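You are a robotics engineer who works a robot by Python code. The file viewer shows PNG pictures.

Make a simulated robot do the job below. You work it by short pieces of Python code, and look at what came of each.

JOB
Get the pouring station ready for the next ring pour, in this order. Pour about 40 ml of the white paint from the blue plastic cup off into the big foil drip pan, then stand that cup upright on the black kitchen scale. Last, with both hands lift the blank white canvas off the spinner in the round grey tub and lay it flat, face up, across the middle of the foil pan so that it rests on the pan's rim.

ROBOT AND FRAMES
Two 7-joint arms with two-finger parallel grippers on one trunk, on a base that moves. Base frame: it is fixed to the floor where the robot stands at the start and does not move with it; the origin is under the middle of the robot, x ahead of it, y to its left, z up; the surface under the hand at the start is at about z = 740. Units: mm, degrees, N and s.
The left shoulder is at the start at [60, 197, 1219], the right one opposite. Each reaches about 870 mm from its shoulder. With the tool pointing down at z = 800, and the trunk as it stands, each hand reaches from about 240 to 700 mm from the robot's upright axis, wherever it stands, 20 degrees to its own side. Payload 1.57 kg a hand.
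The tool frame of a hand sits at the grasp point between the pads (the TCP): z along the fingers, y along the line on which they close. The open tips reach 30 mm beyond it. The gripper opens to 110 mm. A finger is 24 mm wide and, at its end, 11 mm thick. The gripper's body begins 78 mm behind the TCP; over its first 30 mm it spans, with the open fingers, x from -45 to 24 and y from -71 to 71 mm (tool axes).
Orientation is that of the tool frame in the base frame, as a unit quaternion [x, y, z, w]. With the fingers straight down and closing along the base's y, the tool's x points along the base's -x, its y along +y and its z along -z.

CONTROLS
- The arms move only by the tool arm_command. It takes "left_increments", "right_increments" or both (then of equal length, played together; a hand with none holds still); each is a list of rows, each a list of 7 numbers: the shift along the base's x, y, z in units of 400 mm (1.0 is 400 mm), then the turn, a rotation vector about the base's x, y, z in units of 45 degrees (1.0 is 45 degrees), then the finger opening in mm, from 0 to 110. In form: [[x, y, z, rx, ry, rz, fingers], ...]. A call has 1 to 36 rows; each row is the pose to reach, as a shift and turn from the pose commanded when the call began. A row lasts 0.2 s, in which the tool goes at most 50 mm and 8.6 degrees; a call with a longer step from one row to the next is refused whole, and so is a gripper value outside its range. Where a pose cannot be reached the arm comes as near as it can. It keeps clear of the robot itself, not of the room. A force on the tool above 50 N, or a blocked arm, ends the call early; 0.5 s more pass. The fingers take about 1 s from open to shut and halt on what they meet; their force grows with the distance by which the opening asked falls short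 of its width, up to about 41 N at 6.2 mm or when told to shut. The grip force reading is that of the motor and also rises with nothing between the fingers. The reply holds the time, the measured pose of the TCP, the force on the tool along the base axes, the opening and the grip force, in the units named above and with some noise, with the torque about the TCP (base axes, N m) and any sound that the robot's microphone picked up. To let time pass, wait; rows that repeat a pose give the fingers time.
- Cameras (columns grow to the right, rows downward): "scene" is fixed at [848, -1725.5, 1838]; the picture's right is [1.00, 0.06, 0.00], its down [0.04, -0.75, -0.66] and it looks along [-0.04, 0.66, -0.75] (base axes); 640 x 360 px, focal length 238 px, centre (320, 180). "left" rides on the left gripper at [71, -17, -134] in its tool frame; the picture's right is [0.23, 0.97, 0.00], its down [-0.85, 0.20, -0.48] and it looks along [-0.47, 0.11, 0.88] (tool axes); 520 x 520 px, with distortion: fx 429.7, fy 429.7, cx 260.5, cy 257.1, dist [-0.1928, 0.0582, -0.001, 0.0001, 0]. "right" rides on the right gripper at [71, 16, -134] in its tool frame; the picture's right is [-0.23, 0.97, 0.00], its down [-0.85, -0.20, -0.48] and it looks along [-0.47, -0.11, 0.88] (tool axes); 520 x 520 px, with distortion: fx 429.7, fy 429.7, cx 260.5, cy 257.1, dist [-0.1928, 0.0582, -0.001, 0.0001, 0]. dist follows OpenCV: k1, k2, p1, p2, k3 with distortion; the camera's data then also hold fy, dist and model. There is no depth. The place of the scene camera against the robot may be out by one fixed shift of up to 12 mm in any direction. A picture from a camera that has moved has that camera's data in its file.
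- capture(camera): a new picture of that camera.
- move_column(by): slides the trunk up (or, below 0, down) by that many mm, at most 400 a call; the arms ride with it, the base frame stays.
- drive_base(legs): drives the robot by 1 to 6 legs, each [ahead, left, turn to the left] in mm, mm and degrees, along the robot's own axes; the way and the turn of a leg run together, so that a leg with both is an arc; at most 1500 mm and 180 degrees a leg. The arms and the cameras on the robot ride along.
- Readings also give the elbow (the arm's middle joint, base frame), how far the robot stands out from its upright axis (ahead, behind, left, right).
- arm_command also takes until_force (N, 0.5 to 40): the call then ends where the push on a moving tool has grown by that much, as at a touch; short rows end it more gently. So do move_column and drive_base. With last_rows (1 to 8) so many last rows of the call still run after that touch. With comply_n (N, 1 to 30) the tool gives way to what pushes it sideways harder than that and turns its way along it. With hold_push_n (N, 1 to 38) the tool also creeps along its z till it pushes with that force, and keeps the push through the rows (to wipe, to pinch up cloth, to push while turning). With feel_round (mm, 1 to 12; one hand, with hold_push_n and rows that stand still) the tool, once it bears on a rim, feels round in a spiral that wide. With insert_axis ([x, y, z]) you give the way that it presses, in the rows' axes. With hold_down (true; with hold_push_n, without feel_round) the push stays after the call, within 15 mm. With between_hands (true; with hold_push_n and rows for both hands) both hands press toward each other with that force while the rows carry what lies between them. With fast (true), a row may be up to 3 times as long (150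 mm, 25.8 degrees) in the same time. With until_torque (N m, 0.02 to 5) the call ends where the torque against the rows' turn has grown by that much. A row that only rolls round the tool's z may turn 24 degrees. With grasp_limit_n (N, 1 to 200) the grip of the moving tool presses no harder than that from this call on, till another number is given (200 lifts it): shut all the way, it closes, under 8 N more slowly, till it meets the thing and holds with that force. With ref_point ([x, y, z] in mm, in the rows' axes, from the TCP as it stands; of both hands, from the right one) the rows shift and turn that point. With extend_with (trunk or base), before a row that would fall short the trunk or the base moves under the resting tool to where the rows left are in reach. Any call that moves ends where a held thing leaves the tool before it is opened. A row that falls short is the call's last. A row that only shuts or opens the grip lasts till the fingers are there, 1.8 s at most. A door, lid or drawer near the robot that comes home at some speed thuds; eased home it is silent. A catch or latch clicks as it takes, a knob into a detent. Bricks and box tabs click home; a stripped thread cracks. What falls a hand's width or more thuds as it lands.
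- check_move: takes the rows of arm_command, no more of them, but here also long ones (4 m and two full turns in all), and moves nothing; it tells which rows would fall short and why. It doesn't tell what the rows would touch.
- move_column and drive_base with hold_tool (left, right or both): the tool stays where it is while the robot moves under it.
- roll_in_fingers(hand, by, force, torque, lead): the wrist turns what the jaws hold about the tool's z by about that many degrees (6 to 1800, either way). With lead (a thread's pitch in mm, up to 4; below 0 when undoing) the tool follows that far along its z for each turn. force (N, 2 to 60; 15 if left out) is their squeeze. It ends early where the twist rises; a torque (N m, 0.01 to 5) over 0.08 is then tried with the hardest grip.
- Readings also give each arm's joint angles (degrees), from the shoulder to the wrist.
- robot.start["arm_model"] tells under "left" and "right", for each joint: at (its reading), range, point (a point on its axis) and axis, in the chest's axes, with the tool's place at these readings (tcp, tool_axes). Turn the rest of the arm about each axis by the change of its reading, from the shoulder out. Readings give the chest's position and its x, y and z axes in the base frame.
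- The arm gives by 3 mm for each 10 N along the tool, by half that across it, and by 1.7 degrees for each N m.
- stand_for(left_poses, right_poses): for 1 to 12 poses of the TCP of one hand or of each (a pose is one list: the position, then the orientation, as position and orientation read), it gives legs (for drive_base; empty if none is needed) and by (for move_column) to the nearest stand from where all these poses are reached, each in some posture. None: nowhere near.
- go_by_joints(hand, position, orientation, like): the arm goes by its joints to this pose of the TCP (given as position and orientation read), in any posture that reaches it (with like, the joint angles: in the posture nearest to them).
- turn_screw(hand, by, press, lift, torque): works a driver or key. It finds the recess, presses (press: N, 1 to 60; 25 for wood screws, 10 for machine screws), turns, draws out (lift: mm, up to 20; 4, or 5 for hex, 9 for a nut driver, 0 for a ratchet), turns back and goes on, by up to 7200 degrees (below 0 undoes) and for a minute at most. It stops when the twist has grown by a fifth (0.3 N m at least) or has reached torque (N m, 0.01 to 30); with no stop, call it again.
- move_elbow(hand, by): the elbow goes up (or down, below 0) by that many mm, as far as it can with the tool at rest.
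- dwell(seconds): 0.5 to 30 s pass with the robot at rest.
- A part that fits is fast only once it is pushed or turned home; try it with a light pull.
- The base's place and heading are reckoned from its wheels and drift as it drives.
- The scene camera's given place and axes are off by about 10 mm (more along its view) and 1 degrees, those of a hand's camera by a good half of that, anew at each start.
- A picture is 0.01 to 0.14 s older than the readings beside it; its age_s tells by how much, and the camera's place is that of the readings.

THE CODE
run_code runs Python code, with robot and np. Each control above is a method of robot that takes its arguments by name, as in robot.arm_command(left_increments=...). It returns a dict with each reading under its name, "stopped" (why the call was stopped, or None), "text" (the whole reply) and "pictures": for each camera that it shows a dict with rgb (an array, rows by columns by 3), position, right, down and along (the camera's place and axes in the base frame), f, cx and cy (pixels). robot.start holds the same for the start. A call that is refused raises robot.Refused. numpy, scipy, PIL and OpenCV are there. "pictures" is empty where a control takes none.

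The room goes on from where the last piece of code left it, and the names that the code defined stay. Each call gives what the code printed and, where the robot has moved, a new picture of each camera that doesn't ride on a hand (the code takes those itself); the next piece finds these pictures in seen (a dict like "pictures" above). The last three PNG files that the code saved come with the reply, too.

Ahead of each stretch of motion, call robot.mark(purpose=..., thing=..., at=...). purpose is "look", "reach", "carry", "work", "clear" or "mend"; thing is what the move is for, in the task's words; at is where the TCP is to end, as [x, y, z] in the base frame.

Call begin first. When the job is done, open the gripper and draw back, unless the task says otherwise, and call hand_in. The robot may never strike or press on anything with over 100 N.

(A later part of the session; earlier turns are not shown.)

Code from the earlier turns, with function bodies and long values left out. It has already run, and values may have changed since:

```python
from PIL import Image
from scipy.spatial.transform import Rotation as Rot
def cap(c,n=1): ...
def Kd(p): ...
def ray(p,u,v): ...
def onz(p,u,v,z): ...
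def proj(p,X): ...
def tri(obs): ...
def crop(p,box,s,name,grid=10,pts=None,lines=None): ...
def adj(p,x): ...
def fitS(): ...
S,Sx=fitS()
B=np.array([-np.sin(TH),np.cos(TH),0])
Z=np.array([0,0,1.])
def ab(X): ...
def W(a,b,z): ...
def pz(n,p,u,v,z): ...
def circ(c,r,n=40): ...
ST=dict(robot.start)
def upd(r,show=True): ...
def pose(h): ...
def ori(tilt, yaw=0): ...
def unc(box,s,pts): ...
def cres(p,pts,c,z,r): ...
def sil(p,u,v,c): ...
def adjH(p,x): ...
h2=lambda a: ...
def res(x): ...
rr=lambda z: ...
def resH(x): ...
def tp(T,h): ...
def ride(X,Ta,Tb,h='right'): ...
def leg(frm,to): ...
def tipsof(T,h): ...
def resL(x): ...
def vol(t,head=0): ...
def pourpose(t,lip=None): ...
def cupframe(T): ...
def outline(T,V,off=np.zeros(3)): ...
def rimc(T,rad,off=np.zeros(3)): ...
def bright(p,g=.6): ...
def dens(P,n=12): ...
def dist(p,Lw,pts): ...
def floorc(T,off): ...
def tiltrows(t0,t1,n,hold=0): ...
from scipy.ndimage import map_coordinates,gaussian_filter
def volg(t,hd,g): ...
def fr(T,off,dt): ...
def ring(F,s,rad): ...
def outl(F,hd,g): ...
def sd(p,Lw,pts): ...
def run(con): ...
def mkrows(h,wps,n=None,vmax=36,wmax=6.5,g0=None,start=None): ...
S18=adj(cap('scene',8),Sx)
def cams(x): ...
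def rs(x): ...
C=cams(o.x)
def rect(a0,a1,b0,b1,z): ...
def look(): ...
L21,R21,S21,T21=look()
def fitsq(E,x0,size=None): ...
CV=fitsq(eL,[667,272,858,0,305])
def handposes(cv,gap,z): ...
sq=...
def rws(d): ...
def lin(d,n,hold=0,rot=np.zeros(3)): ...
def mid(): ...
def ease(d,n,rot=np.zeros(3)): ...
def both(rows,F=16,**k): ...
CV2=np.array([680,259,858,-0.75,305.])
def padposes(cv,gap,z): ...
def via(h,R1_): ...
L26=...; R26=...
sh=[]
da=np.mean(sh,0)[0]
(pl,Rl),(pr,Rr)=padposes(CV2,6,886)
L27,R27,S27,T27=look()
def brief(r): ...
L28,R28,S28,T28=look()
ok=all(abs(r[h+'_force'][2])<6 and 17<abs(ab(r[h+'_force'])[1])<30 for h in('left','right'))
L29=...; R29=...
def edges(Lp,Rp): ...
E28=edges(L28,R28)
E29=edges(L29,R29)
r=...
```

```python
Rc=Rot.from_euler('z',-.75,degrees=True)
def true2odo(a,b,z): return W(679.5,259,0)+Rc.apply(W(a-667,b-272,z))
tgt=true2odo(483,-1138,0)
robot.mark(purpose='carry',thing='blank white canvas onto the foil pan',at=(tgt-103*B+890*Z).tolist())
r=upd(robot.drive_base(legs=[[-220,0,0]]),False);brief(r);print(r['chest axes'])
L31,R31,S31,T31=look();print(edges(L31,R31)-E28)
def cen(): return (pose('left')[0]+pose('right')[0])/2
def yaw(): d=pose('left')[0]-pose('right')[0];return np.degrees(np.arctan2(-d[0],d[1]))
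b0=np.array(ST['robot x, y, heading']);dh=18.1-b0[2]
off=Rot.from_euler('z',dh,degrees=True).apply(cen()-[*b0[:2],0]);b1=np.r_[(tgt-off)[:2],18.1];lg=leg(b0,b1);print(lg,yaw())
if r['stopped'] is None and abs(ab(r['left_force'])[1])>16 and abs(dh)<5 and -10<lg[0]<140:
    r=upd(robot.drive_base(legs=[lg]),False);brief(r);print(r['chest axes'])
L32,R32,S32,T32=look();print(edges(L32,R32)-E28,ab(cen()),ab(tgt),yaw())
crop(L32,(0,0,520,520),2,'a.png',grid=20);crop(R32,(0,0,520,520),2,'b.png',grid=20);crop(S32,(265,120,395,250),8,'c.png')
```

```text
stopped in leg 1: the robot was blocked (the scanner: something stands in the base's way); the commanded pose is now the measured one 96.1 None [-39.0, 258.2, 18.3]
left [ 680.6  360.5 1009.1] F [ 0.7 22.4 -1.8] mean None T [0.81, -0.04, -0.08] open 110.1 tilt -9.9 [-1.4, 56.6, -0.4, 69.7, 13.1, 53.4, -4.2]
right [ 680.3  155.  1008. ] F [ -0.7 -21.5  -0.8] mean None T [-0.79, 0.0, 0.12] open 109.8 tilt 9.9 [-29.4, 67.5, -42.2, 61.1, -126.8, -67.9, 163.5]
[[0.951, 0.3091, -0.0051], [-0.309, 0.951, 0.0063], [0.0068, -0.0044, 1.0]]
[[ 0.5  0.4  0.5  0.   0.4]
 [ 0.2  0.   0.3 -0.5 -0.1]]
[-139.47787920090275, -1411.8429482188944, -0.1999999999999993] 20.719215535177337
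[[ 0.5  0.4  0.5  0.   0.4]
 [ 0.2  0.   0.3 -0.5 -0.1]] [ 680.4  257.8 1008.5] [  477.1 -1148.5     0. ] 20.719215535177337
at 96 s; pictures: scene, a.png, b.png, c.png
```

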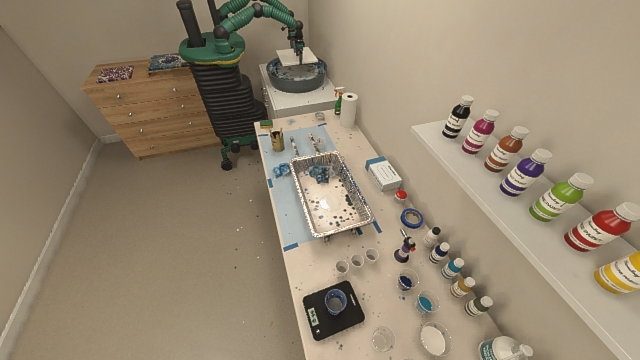

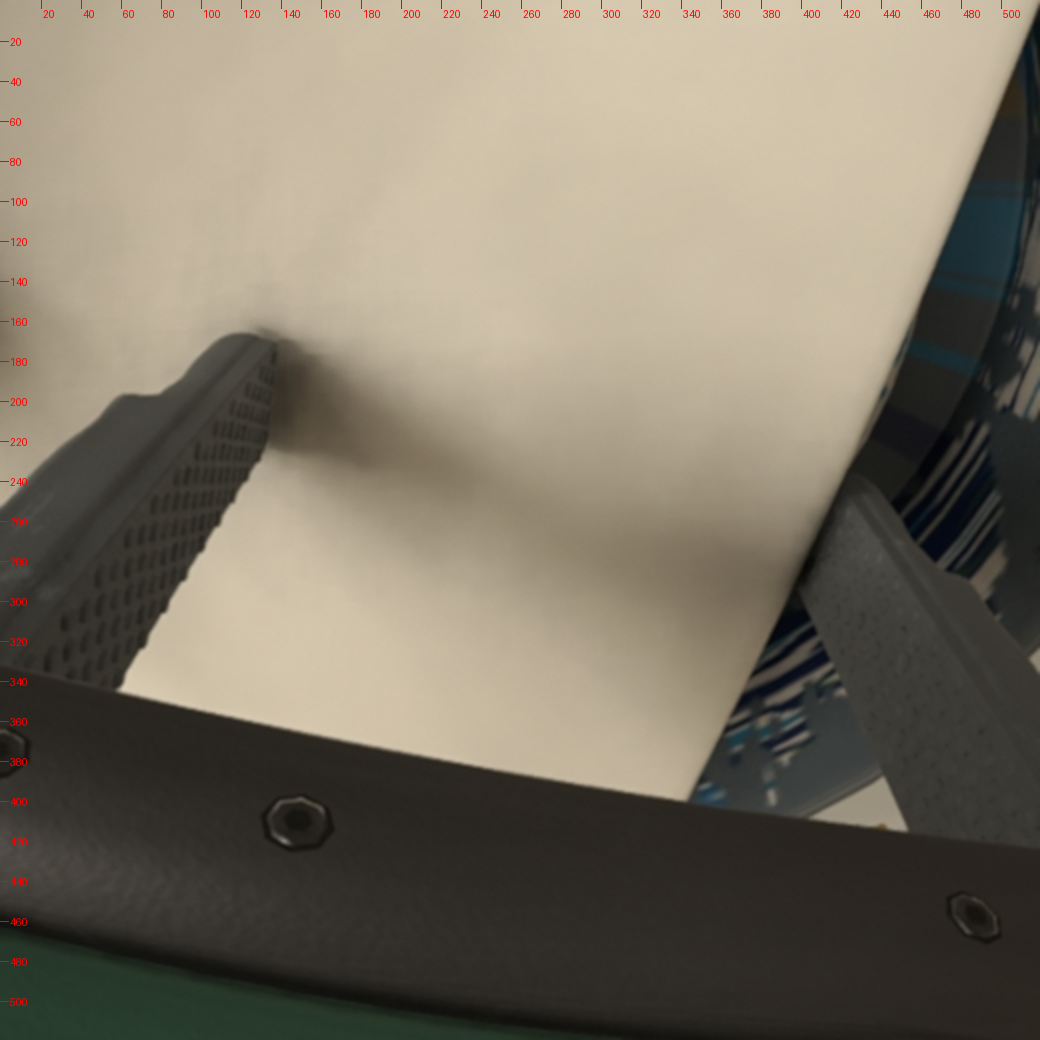

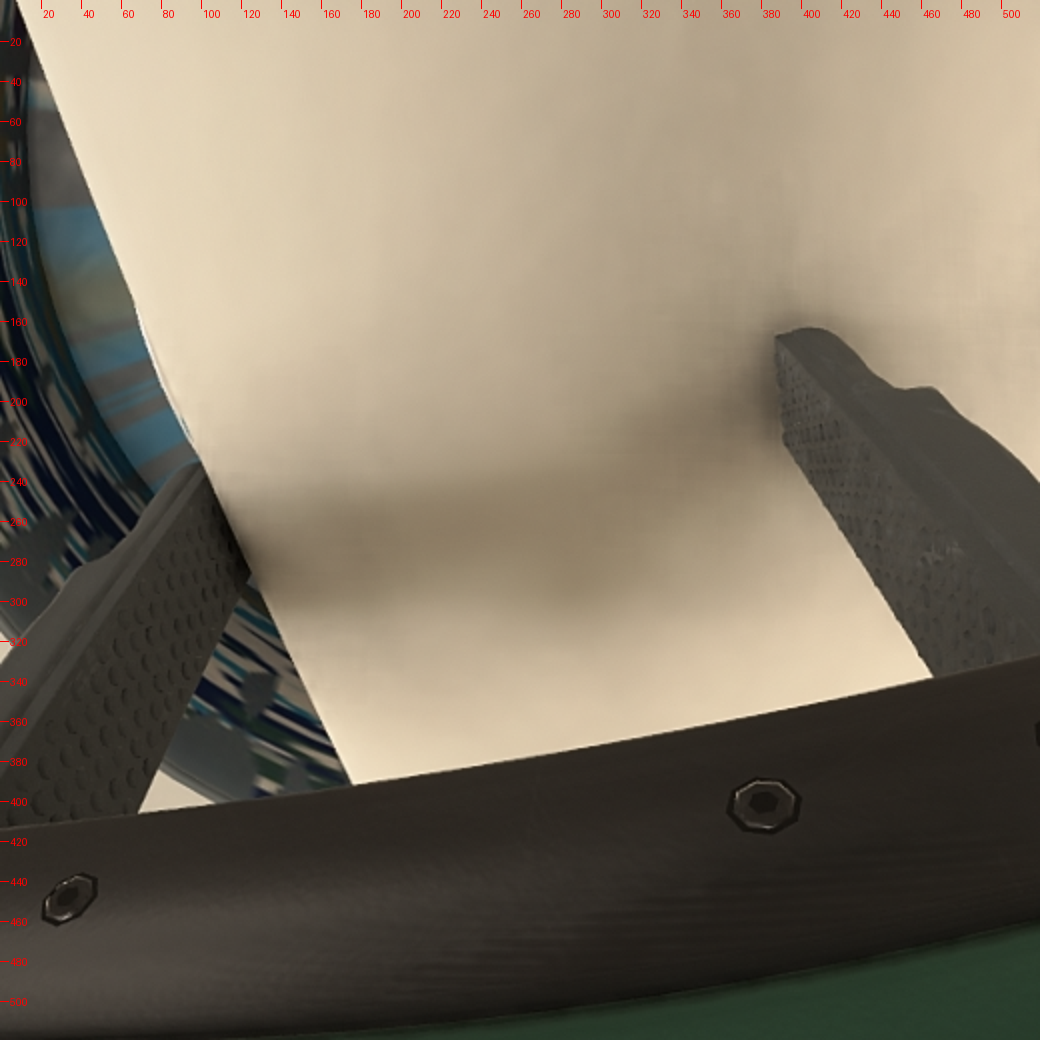

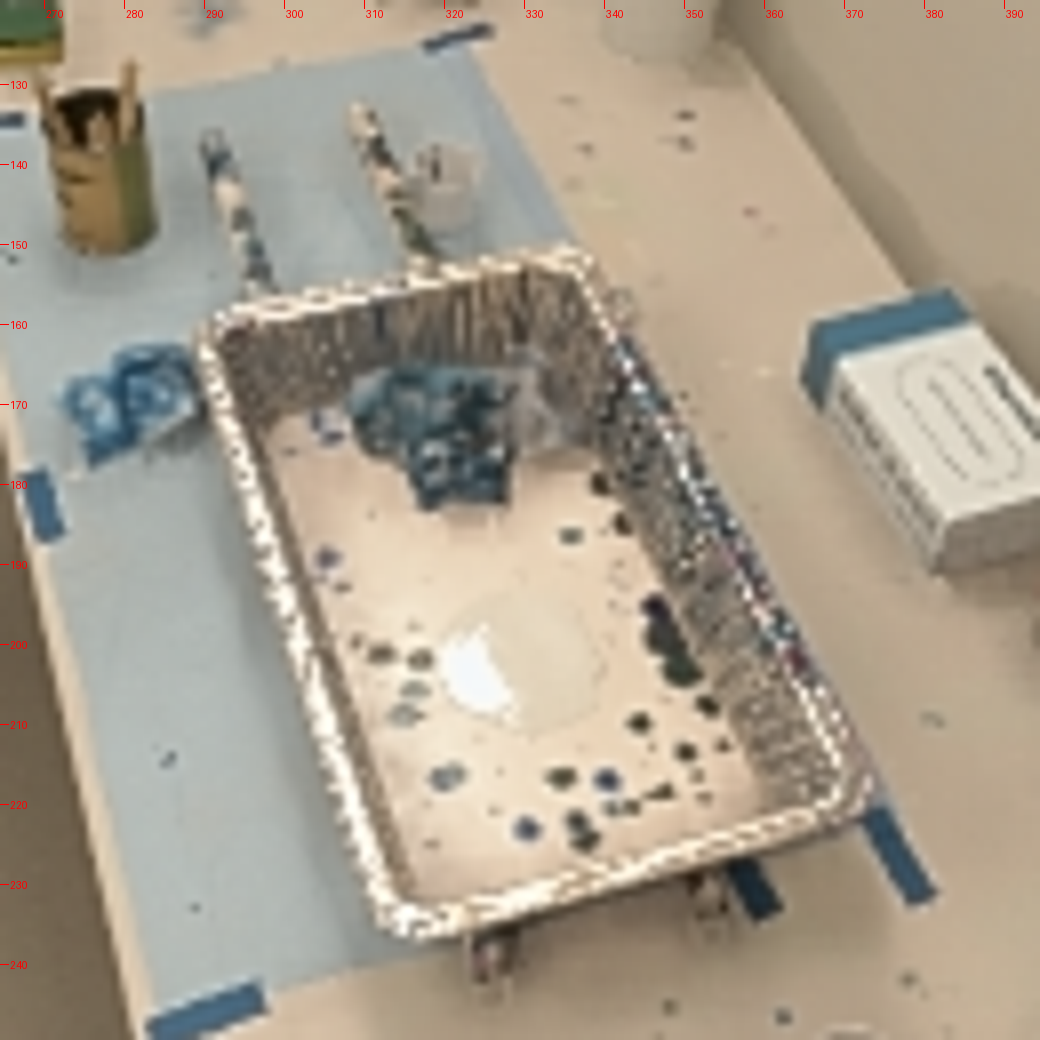

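```python
crop(bright(S18),(70,30,290,170),5,'a.png')
crop(bright(S32),(170,90,290,190),9,'b.png')
for n,u,v,z in [('front left foot',139.5,159,0),('front right foot',221.5,144.5,0),('wall',221,123,0),('wall',265,118,0),('wall',102,143,0),('side wall',30,300,0)]: pz(n,S,u,v,z)
for z in [700,750,800,850]: print(z,[ab(onz(S,u,v,z))[:2] for u,v in [(81,88),(97,65),(192,72)]])
print(ab(onz(S,226,164.5,60)))
```

```text
front left foot [-1216.9    77.1     0. ] ab [-1110.2   504.2     0. ]
front right foot [-398.3  373.5    0. ] ab [-239.7  490.6    0. ]
wall [-542.6  790.7    0. ] ab [-226.4  931.8    0. ]
wall [  0.  937.5   0. ] ab [332.9 876.4   0. ]
wall [-1801.7   313.      0. ] ab [-1573.1   932.4     0. ]
side wall [-1195.1 -1358.8     0. ] ab [-1599.7  -845.9     0. ]
700 [array([-1302. ,   810.7]), array([-1298.6,  1334.5]), array([-316.2,  863.1])]
750 [array([-1236.4,   690.7]), array([-1233.2,  1191.5]), array([-293.9,  740.8])]
800 [array([-1170.8,   570.8]), array([-1167.7,  1048.6]), array([-271.6,  618.6])]
850 [array([-1105.2,   450.9]), array([-1102.2,   905.6]), array([-249.4,  496.4])]
[-195.5   66.6   60. ]
at 96 s; pictures: a.png, b.png
```

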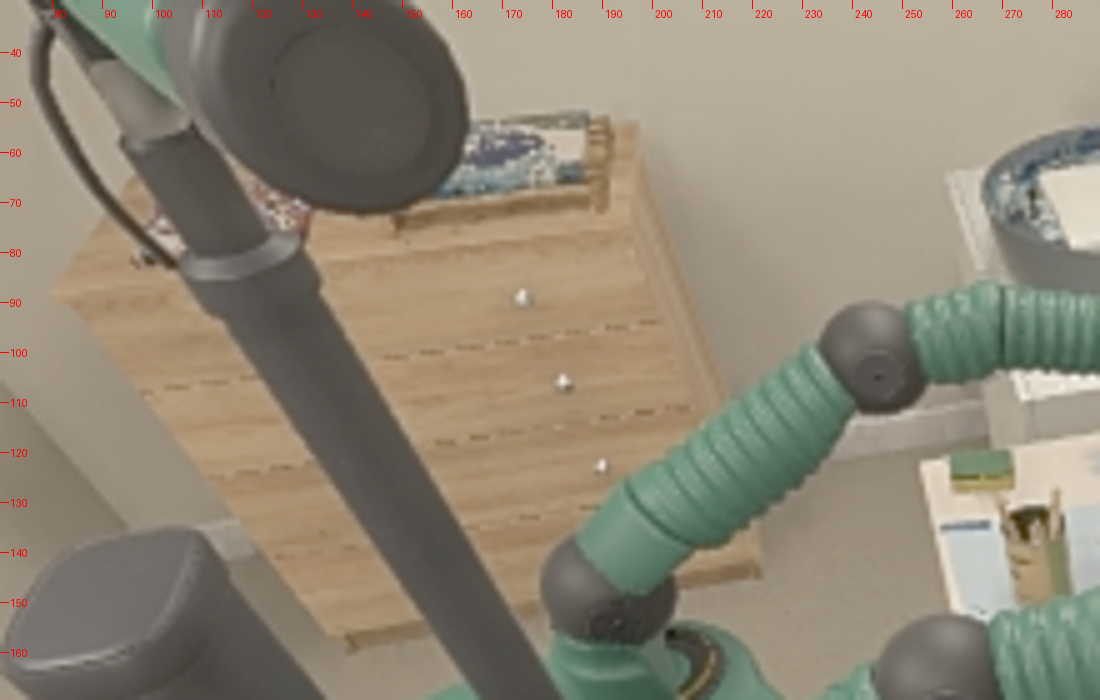

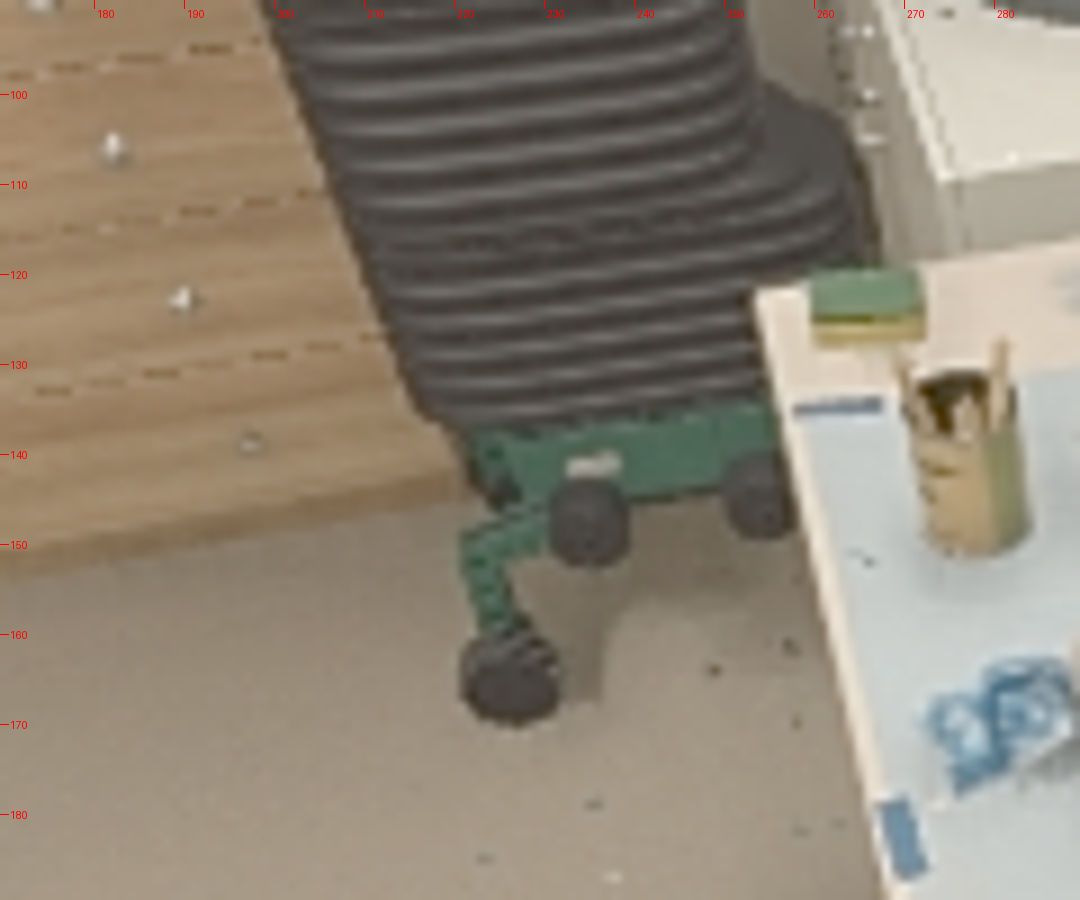

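```python
r=upd(robot.drive_base(legs=[[8,-150,0],[-226,0,0]]),False);brief(r);print(r['chest axes'])
L31,R31,S31,T31=look();print(edges(L31,R31)-E28)
b0=np.array(ST['robot x, y, heading']);dh=18.1-b0[2]
off=Rot.from_euler('z',dh,degrees=True).apply(cen()-[*b0[:2],0]);b1=np.r_[(tgt-off)[:2],18.1];lg=leg(b0,b1);print(lg,yaw(),ab(cen()))
def odo2true(X): return ab(W(667,272,0)+Rc.inv().apply(X-W(679.5,259,0)))
ct=odo2true(cen());print(ct,odo2true(np.r_[b0[:2],0]))
crop(S31,(170,20,340,190),6,'c.png',lines=[sq([ct[0],ct[1],ct[2]-27,b0[2]-18.3,305])])
```

```text
None 103.7 None [-198.9, 47.4, 17.8]
left [ 452.9  221.4 1008.4] F [ 0.3 21.9 -1.7] mean None T [0.79, 0.02, -0.09] open 110.1 tilt -10.0 [-2.2, 56.8, -0.6, 69.0, 12.9, 53.7, -3.4]
right [ 449.4   13.8 1009.6] F [  0.2 -21.2  -1.2] mean None T [-0.79, -0.01, 0.19] open 109.8 tilt 9.8 [-28.5, 67.7, -42.0, 61.0, -126.6, -68.0, 162.8]
[[0.9521, 0.3059, -0.0024], [-0.3059, 0.9521, -0.0006], [0.0021, 0.0013, 1.0]]
[[ 0.3  0.3 -0.2 -1.2 -1.6]
 [ 0.3  0.1 -0.9  1.9 -0.2]]
[88.99639266652444, -1266.4637865247523, 0.3000000000000007] 19.8227664734936 [ 451.2  117.6 1009. ]
[ 440.5  127.6 1009. ] [-179.6  116.8    0. ]
at 104 s; pictures: scene, c.png
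```

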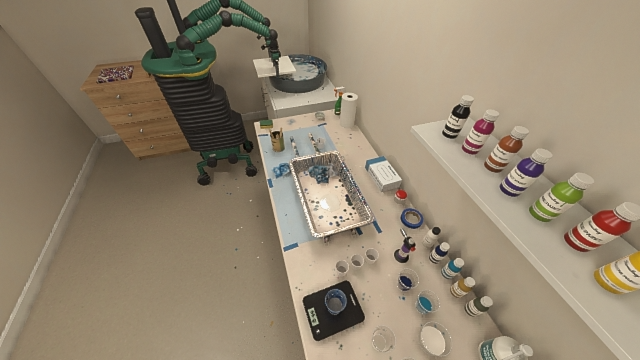

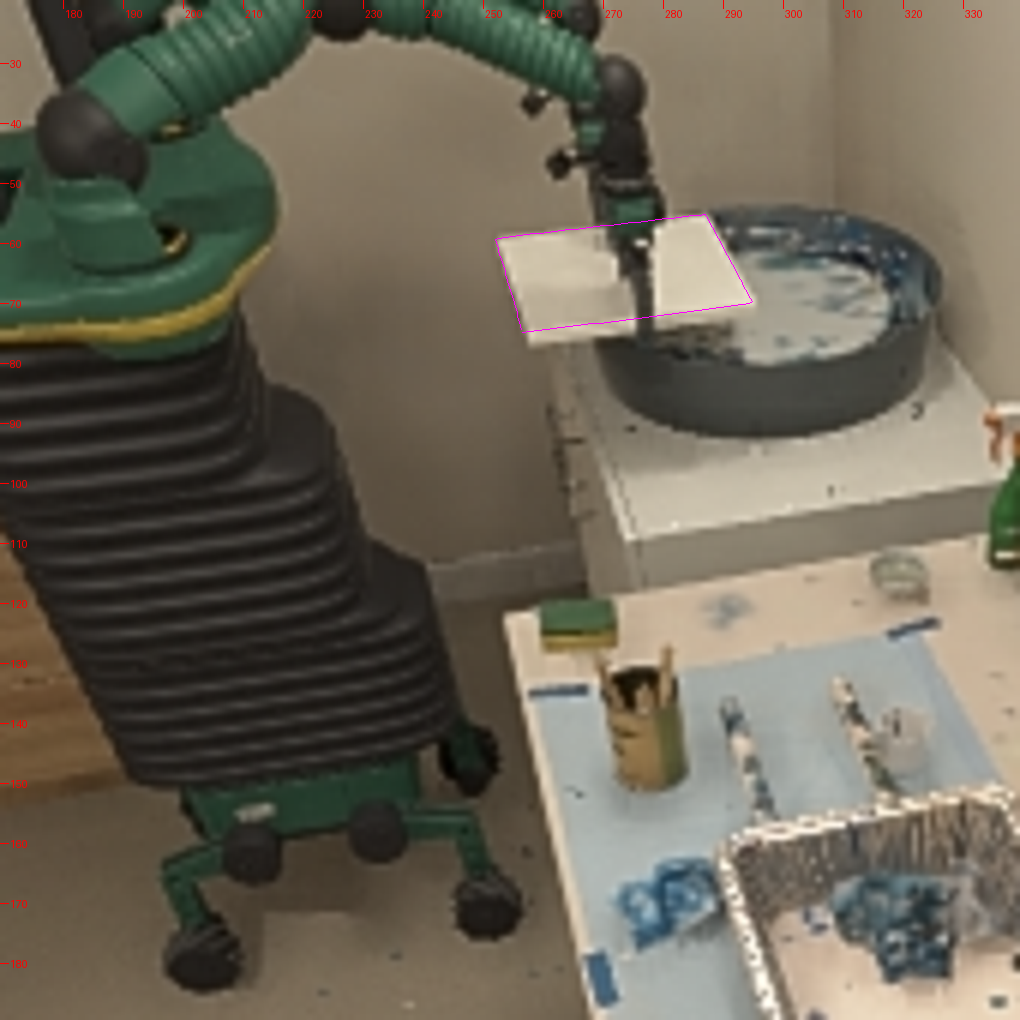

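```python
r=upd(robot.drive_base(legs=[[82,-1264,0.4]]),False);brief(r);print(r['chest axes'])
L33,R33,S33,T33=look();print(edges(L33,R33)-E28,ab(cen()),ab(tgt),yaw())
crop(L33,(0,0,520,520),2,'a.png',grid=20);crop(R33,(0,0,520,520),2,'b.png',grid=20);crop(S33,(265,120,395,250),8,'c.png')
```

```text
None 136.3 None [263.4, -1153.9, 16.9]
left [  460.2 -1076.4  1009.3] F [ 0.6 21.4 -1.5] mean None T [0.78, 0.0, -0.11] open 110.1 tilt -9.9 [-2.2, 56.8, -0.6, 69.0, 12.9, 53.7, -3.4]
right [  454.4 -1282.8  1008.7] F [ -0.7 -20.9  -1.2] mean None T [-0.79, 0.04, 0.14] open 109.8 tilt 9.8 [-28.5, 67.7, -42.0, 60.9, -126.7, -68.1, 162.8]
[[0.9561, 0.2931, -0.0037], [-0.2931, 0.9561, 0.0], [0.0036, 0.0011, 1.0]]
[[ 0.5 14.3  0.2 -0.2 -0.1]
 [ 0.5  0.4  0.6 -0.8  0.8]] [  457.3 -1179.6  1009. ] [  477.1 -1148.5     0. ] 19.198379335913923
at 136 s; pictures: scene, a.png, b.png, c.png
```

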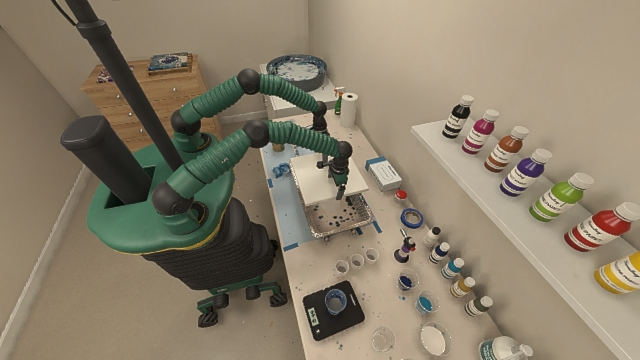

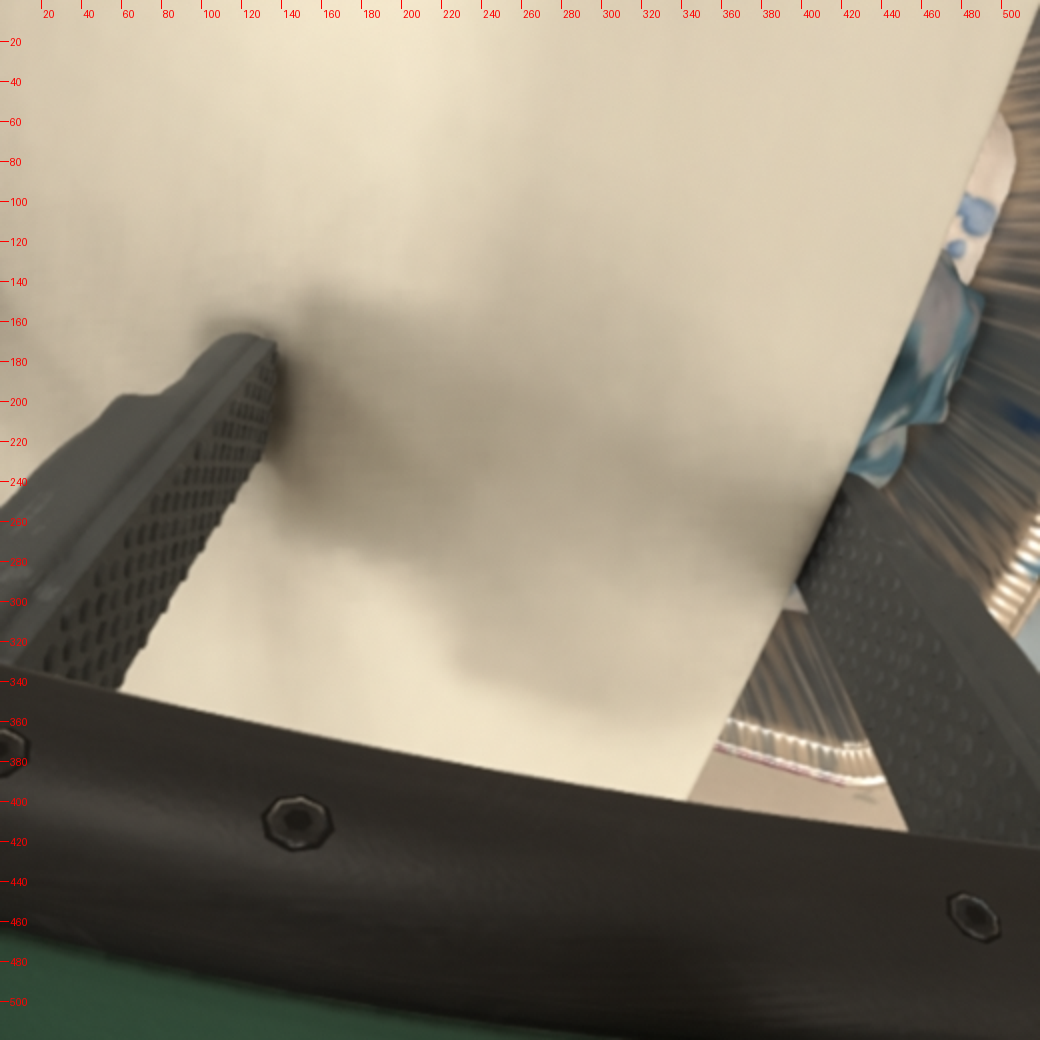

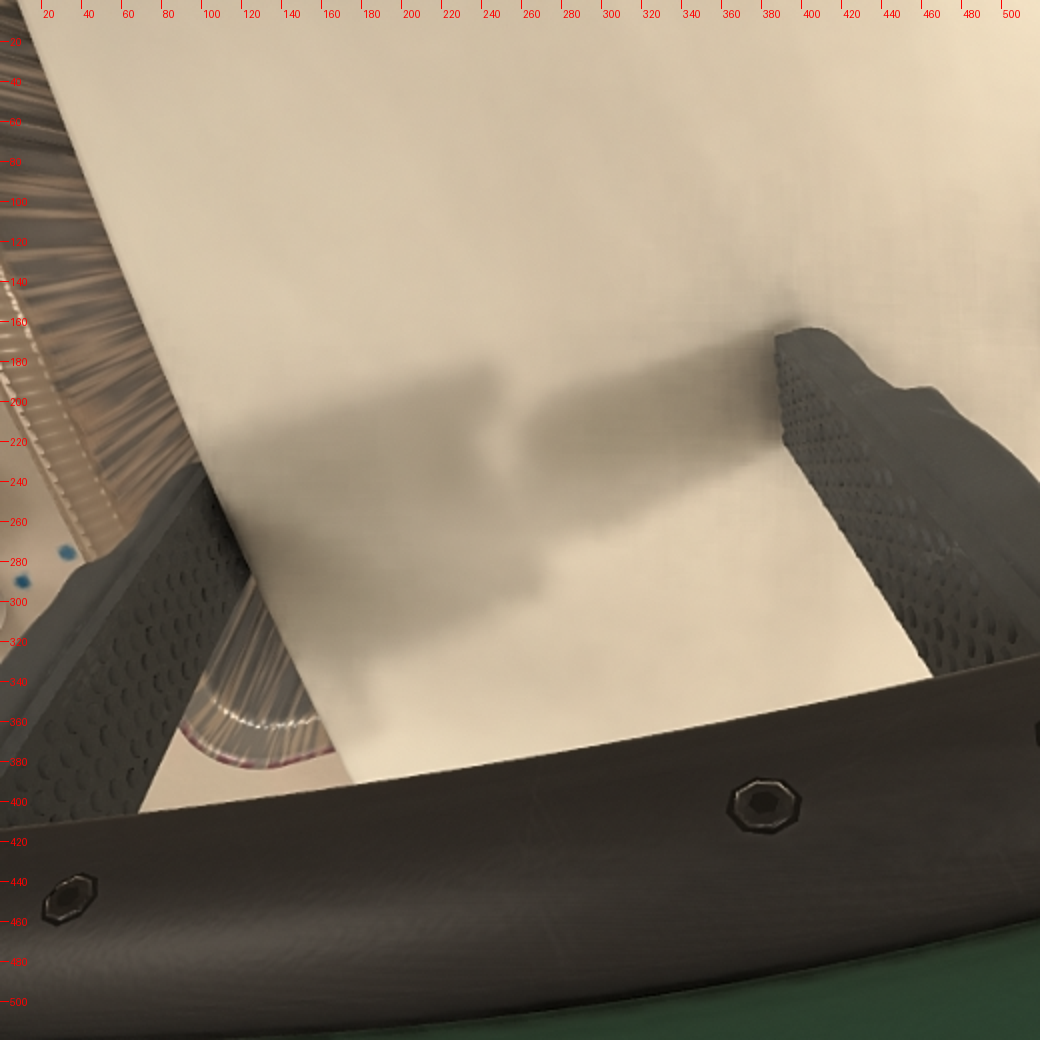

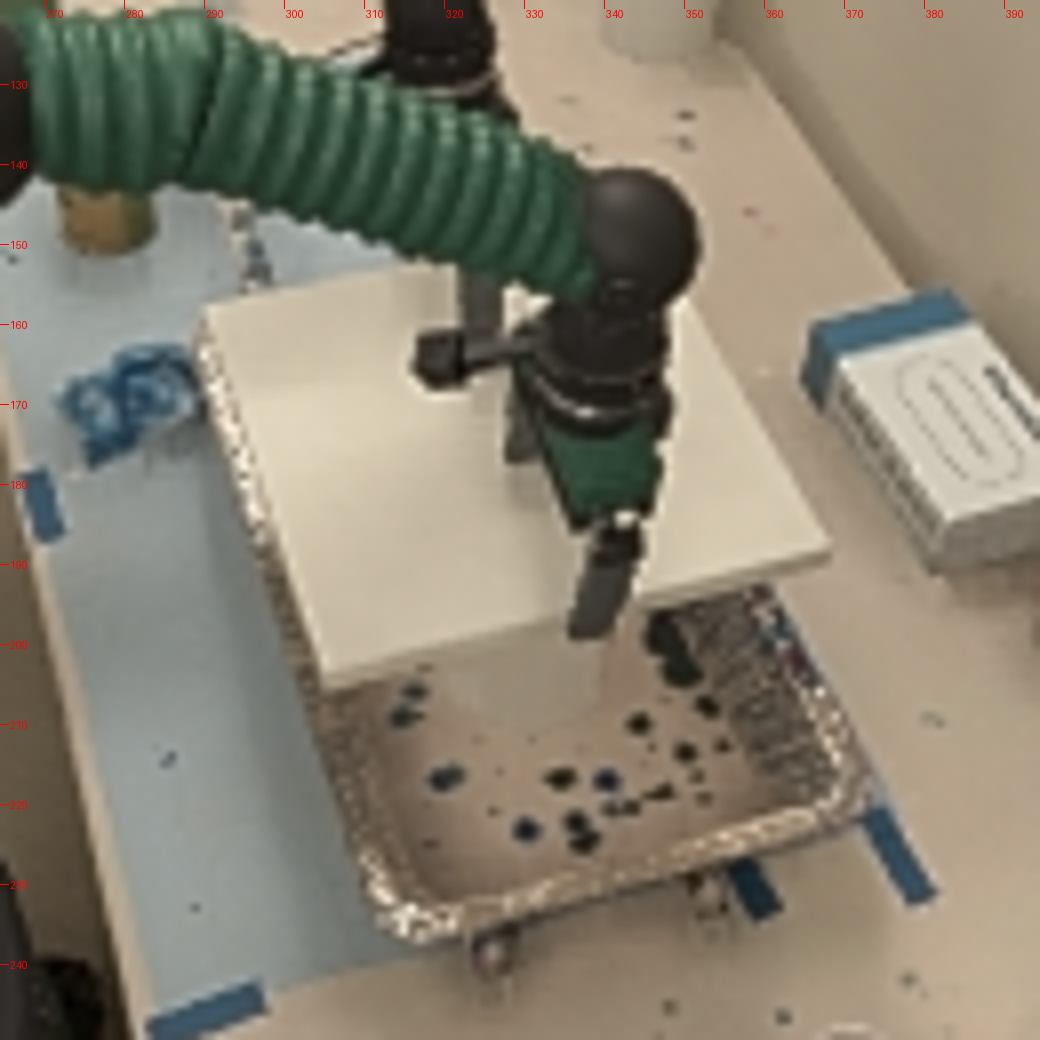

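```python
print('centre',ab(cen()))
for z in (841,845):
    print(z,'far',[ab(onz(L33,*h2(a),z))[:2] for a in [(720,753),(800,775)]],[ab(onz(R33,*h2(a),z))[:2] for a in [(330,751),(300,761)]])
    print('  ends',[ab(onz(L33,*h2(a),z))[:2] for a in [(1038,592),(1012,636)]],[ab(onz(R33,*h2(a),z))[:2] for a in [(0,385),(50,495),(85,560)]])
print('spot',ab(onz(L33,*h2((978,218)),777)),ab(onz(C['L7'],*h2((484,414)),777)))
E=edges(L33,R33)
print('canvas sides',[ab(onz(L33,u,v,987))[:2] for u,v in [(E[0,0],30),(E[0,4],390)]],[ab(onz(R33,u,v,987))[:2] for u,v in [(E[1,0],30),(E[1,4],385)]])
for z in (978,982,986): print(z,[ab(onz(S33,u,v,z))[:2] for u,v in unc((265,120),8,[(204,307),(324,674),(832,541),(692,305)])])
crop(S32,(280,140,385,245),10,'a.png',lines=[rect(324,649,-1412,-865,843)])
crop(S33,(280,140,385,245),10,'b.png',lines=[rect(324,649,-1412,-865,843)])
```

```text
centre [  457.3 -1179.6  1009. ]
841 far [array([ 644.7, -979.2]), array([ 645.5, -940.3])] [array([  626.1, -1388.2]), array([  626.5, -1402.9])]
  ends [array([ 525.8, -884.8]), array([ 547.9, -885.1])] [array([  428.6, -1437.1]), array([  473. , -1440.4]), array([  502.2, -1441.1])]
845 far [array([ 641.3, -980.4]), array([ 642.2, -942.1])] [array([  622.9, -1386.8]), array([  623.3, -1401.3])]
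  ends [array([ 524. , -887.3]), array([ 545.8, -887.6])] [array([  428.1, -1435.1]), array([  471.9, -1438.3]), array([  500.7, -1439. ])]
spot [ 402.7 -945.6  777. ] [ 418.3 -924.5  777. ]
canvas sides [array([  371.1, -1021.8]), array([  532.5, -1026.9])] [array([  360.9, -1331.5]), array([  516.8, -1336.2])]
978 [array([  323.8, -1006.3]), array([  320.7, -1312.3]), array([  629.5, -1309.4]), array([  628.7, -1099.2])]
982 [array([  323.1, -1010.6]), array([  320.1, -1315.1]), array([  627.5, -1312.2]), array([  626.7, -1103. ])]
986 [array([  322.5, -1014.8]), array([  319.5, -1317.9]), array([  625.4, -1315. ]), array([  624.6, -1106.8])]
at 136 s; pictures: a.png, b.png
```

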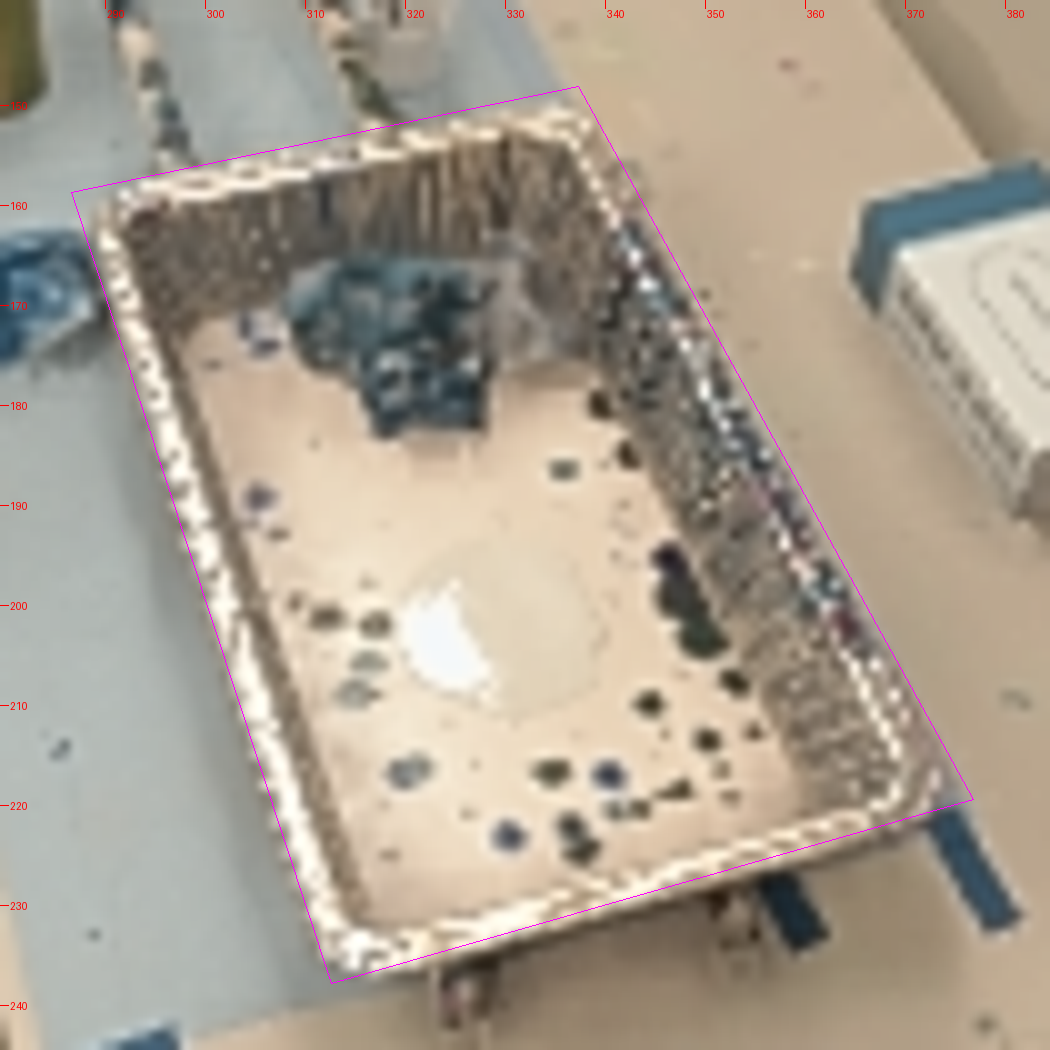

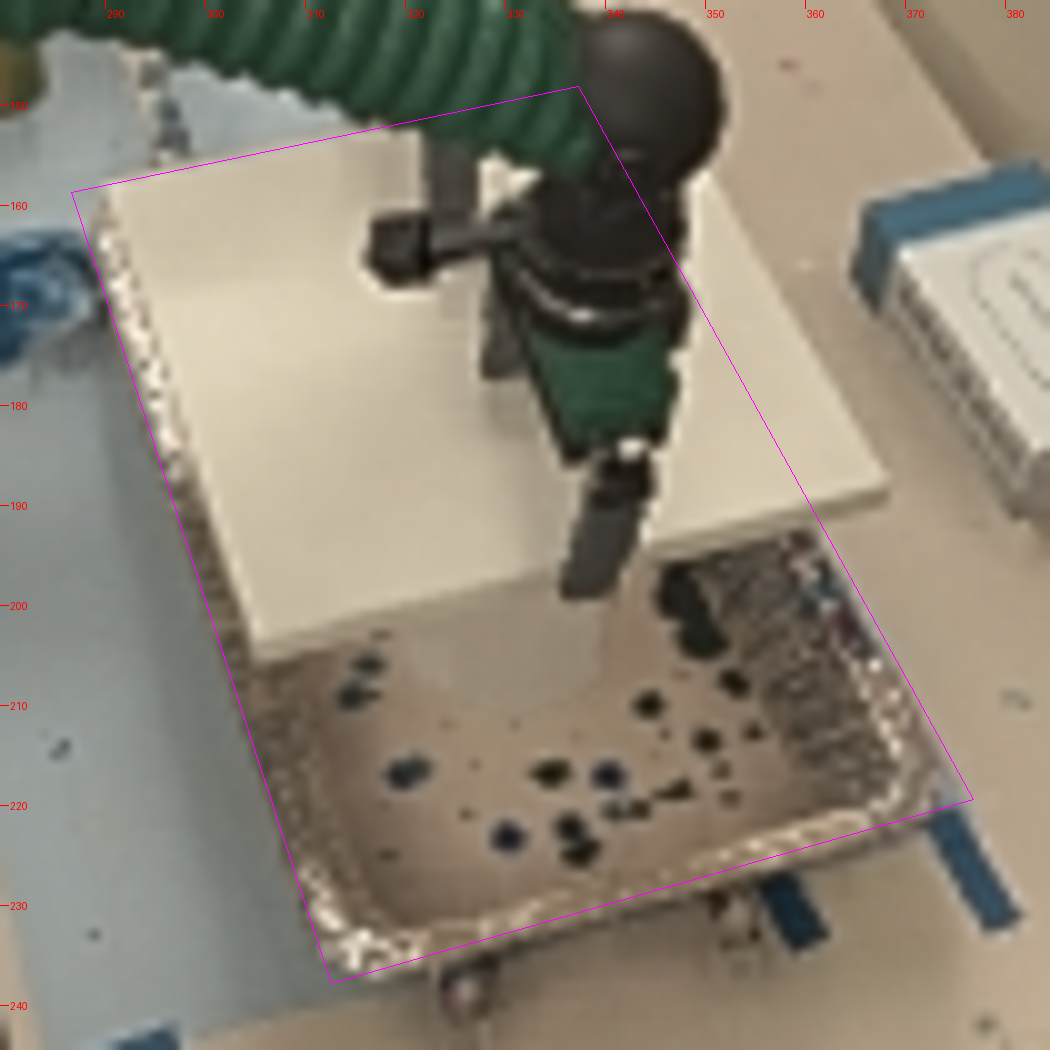

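```python
c0=ab(cen())
r=upd(robot.drive_base(legs=[[11,20,0]]),False);brief(r);print(ab(cen())-c0)
r=upd(robot.move_column(by=-106),False);brief(r);print(ab(cen())-c0)
L34,R34,S34,T34=look();S34=adj(cap('scene',12),Sx);print(edges(L34,R34)-E28,ab(cen()),yaw())
zt_=cen()[2]-27
crop(L34,(0,0,520,520),2,'a.png',grid=20);crop(R34,(0,0,520,520),2,'b.png',grid=20);crop(S34,(280,140,385,245),10,'c.png',lines=[rect(334,639,-1291,-986,zt_)])
```

```text
None 137.8 None [268.8, -1133.7, 17.0]
left [  473.2 -1056.2  1008.7] F [ 0.9 22.6 -1.9] mean None T [0.83, -0.02, -0.07] open 110.1 tilt -9.9 [-2.2, 56.8, -0.6, 69.1, 12.9, 53.7, -3.4]
right [  466.4 -1262.4  1007.5] F [ -1.1 -21.   -0.5] mean None T [-0.78, 0.03, 0.15] open 109.8 tilt 9.8 [-28.5, 67.7, -42.0, 61.0, -126.7, -68.1, 162.8]
[12.5 20.3 -0.9]
None 139.6 None [268.7, -1133.6, 17.0]
left [  471.5 -1055.8   903.8] F [ 2.3 20.2 -0.5] mean None T [0.82, -0.06, -0.07] open 110.1 tilt -9.9 [-2.1, 56.7, -0.5, 69.0, 12.7, 53.8, -3.3]
right [  466.9 -1262.6   902.8] F [ -0.6 -21.8  -2.4] mean None T [-0.78, -0.0, 0.1] open 109.8 tilt 9.8 [-28.4, 67.5, -41.6, 60.9, -127.1, -68.0, 163.0]
[  11.9   20.3 -105.7]
[[ 0.1 -2.1  0.2 -0.1  0.5]
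 [ 0.6  0.8  0.8  2.5 -0.2]] [  469.2 -1159.2   903.3] 19.52149286804366
at 140 s; pictures: scene, a.png, b.png, c.png
```

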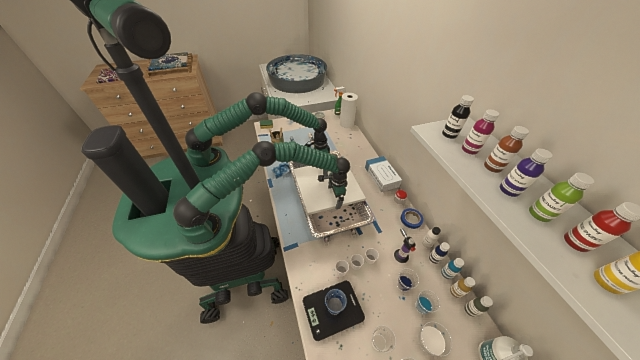

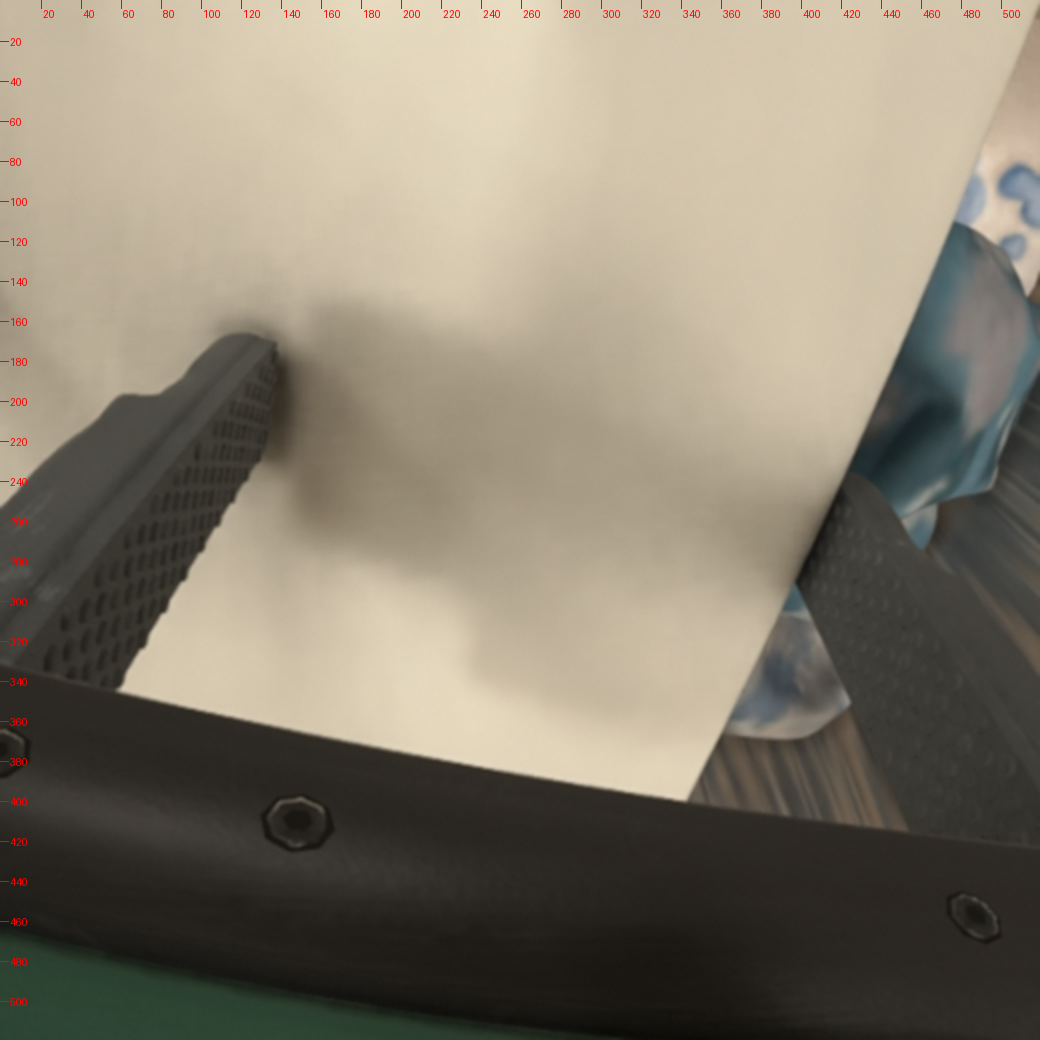

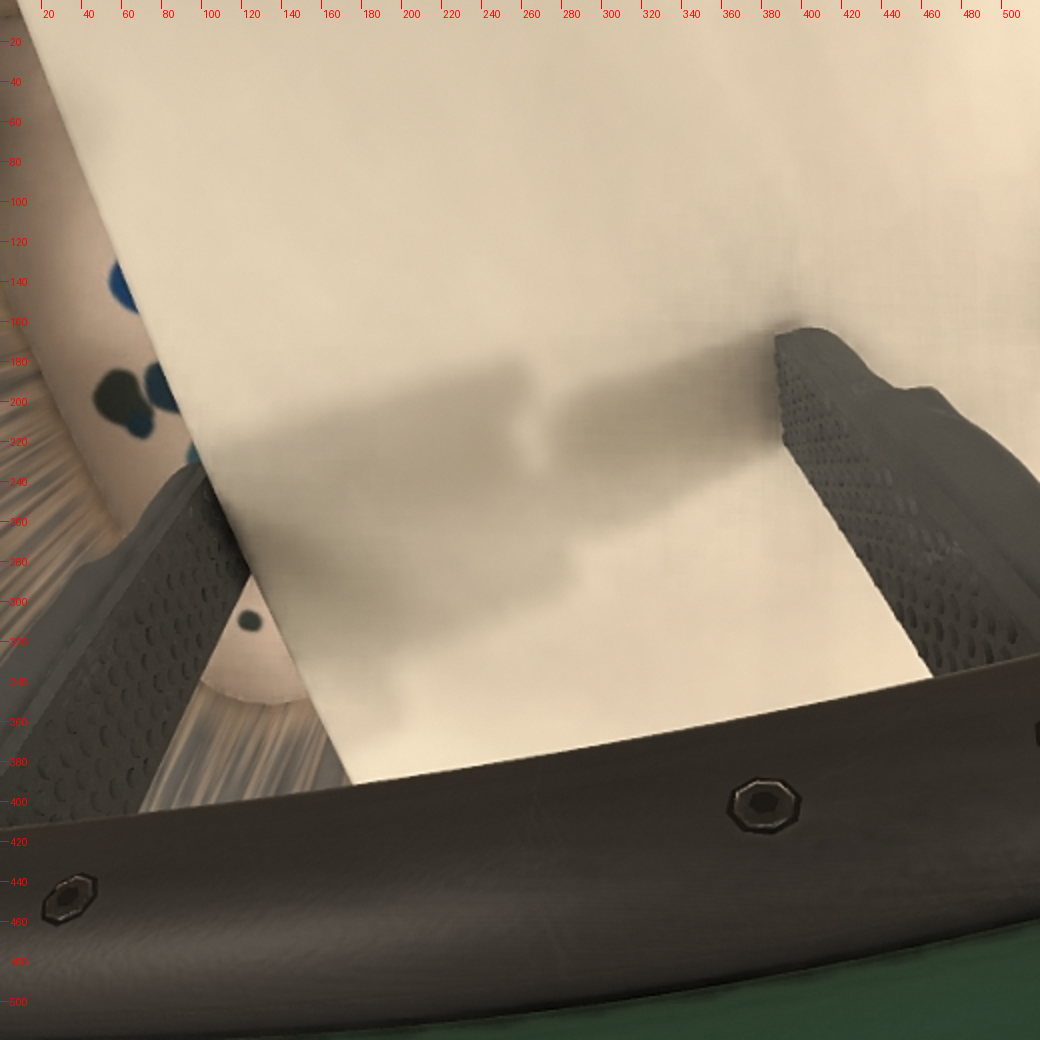

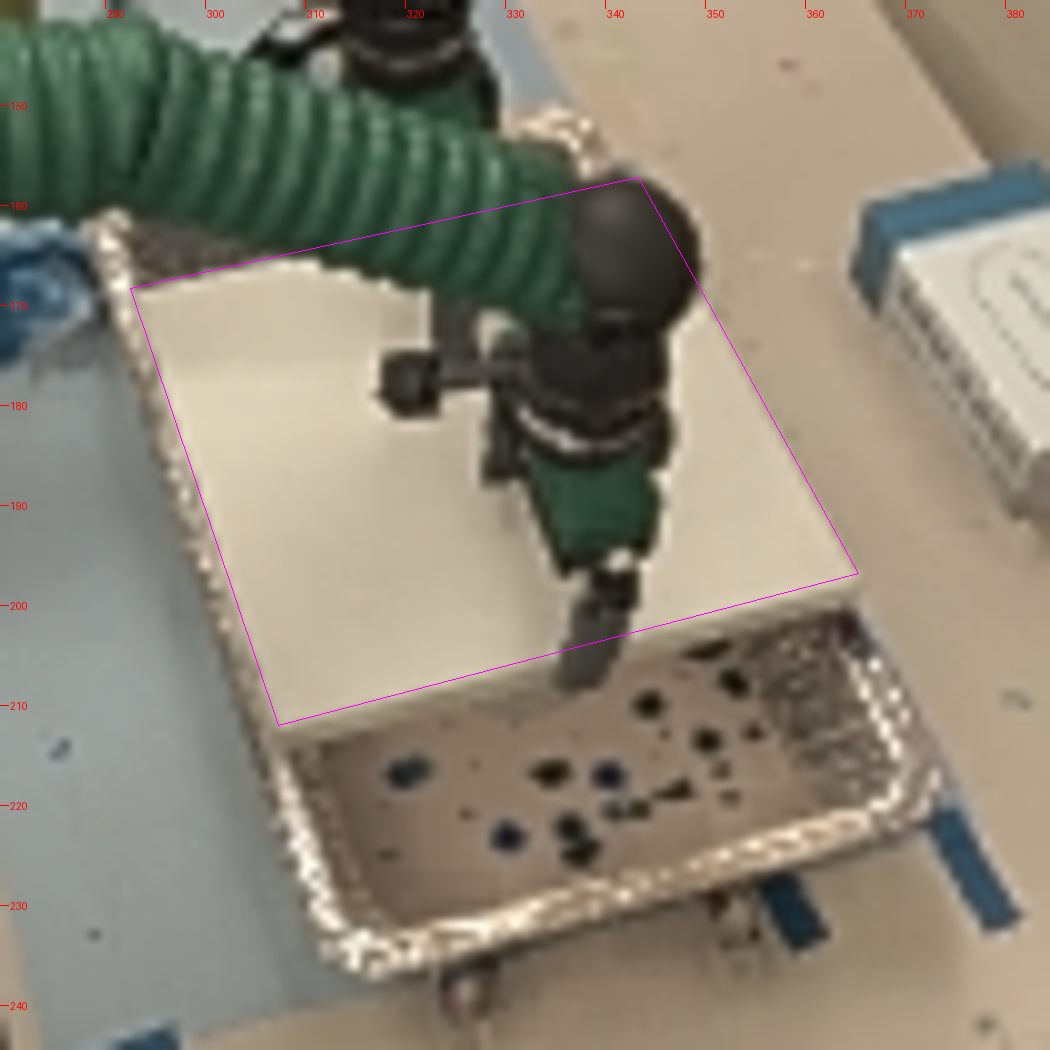

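```python
q1=ab(onz(R34,*h2((250,621)),777))[:2];m1=ab(onz(C['R18'],*h2((342,305)),777))[:2]
q2=ab(onz(L34,*h2((1013,246)),777))[:2];m2=ab(onz(C['L7'],*h2((470,439)),777))[:2]
cx=lambda v:complex(*v);k=cx(q1-q2)/cx(m1-m2);pc=cx((q1+q2)/2)+k*(complex(489,-1136)-cx((m1+m2)/2));print(pc,abs(k),np.degrees(np.angle(k)),ab(cen()))
if abs(pc.real-ab(cen())[0])<4:
    r=upd(robot.move_column(by=-22,until_force=2.0),False);brief(r)
    L35,R35,S35,T35=look();S35=adj(cap('scene',12),Sx);print(edges(L35,R35)-E28,ab(cen()),yaw())
    Image.fromarray(np.hstack([L35['rgb'],R35['rgb']])).save('a.png');crop(S35,(280,140,385,245),10,'c.png')
```

```text
(464.9600695442957-1159.6899922323278j) 1.005172675803437 -1.4851096846533973 [  469.2 -1159.2   903.3]
at 140 s; pictures: none, as the robot has not moved
```

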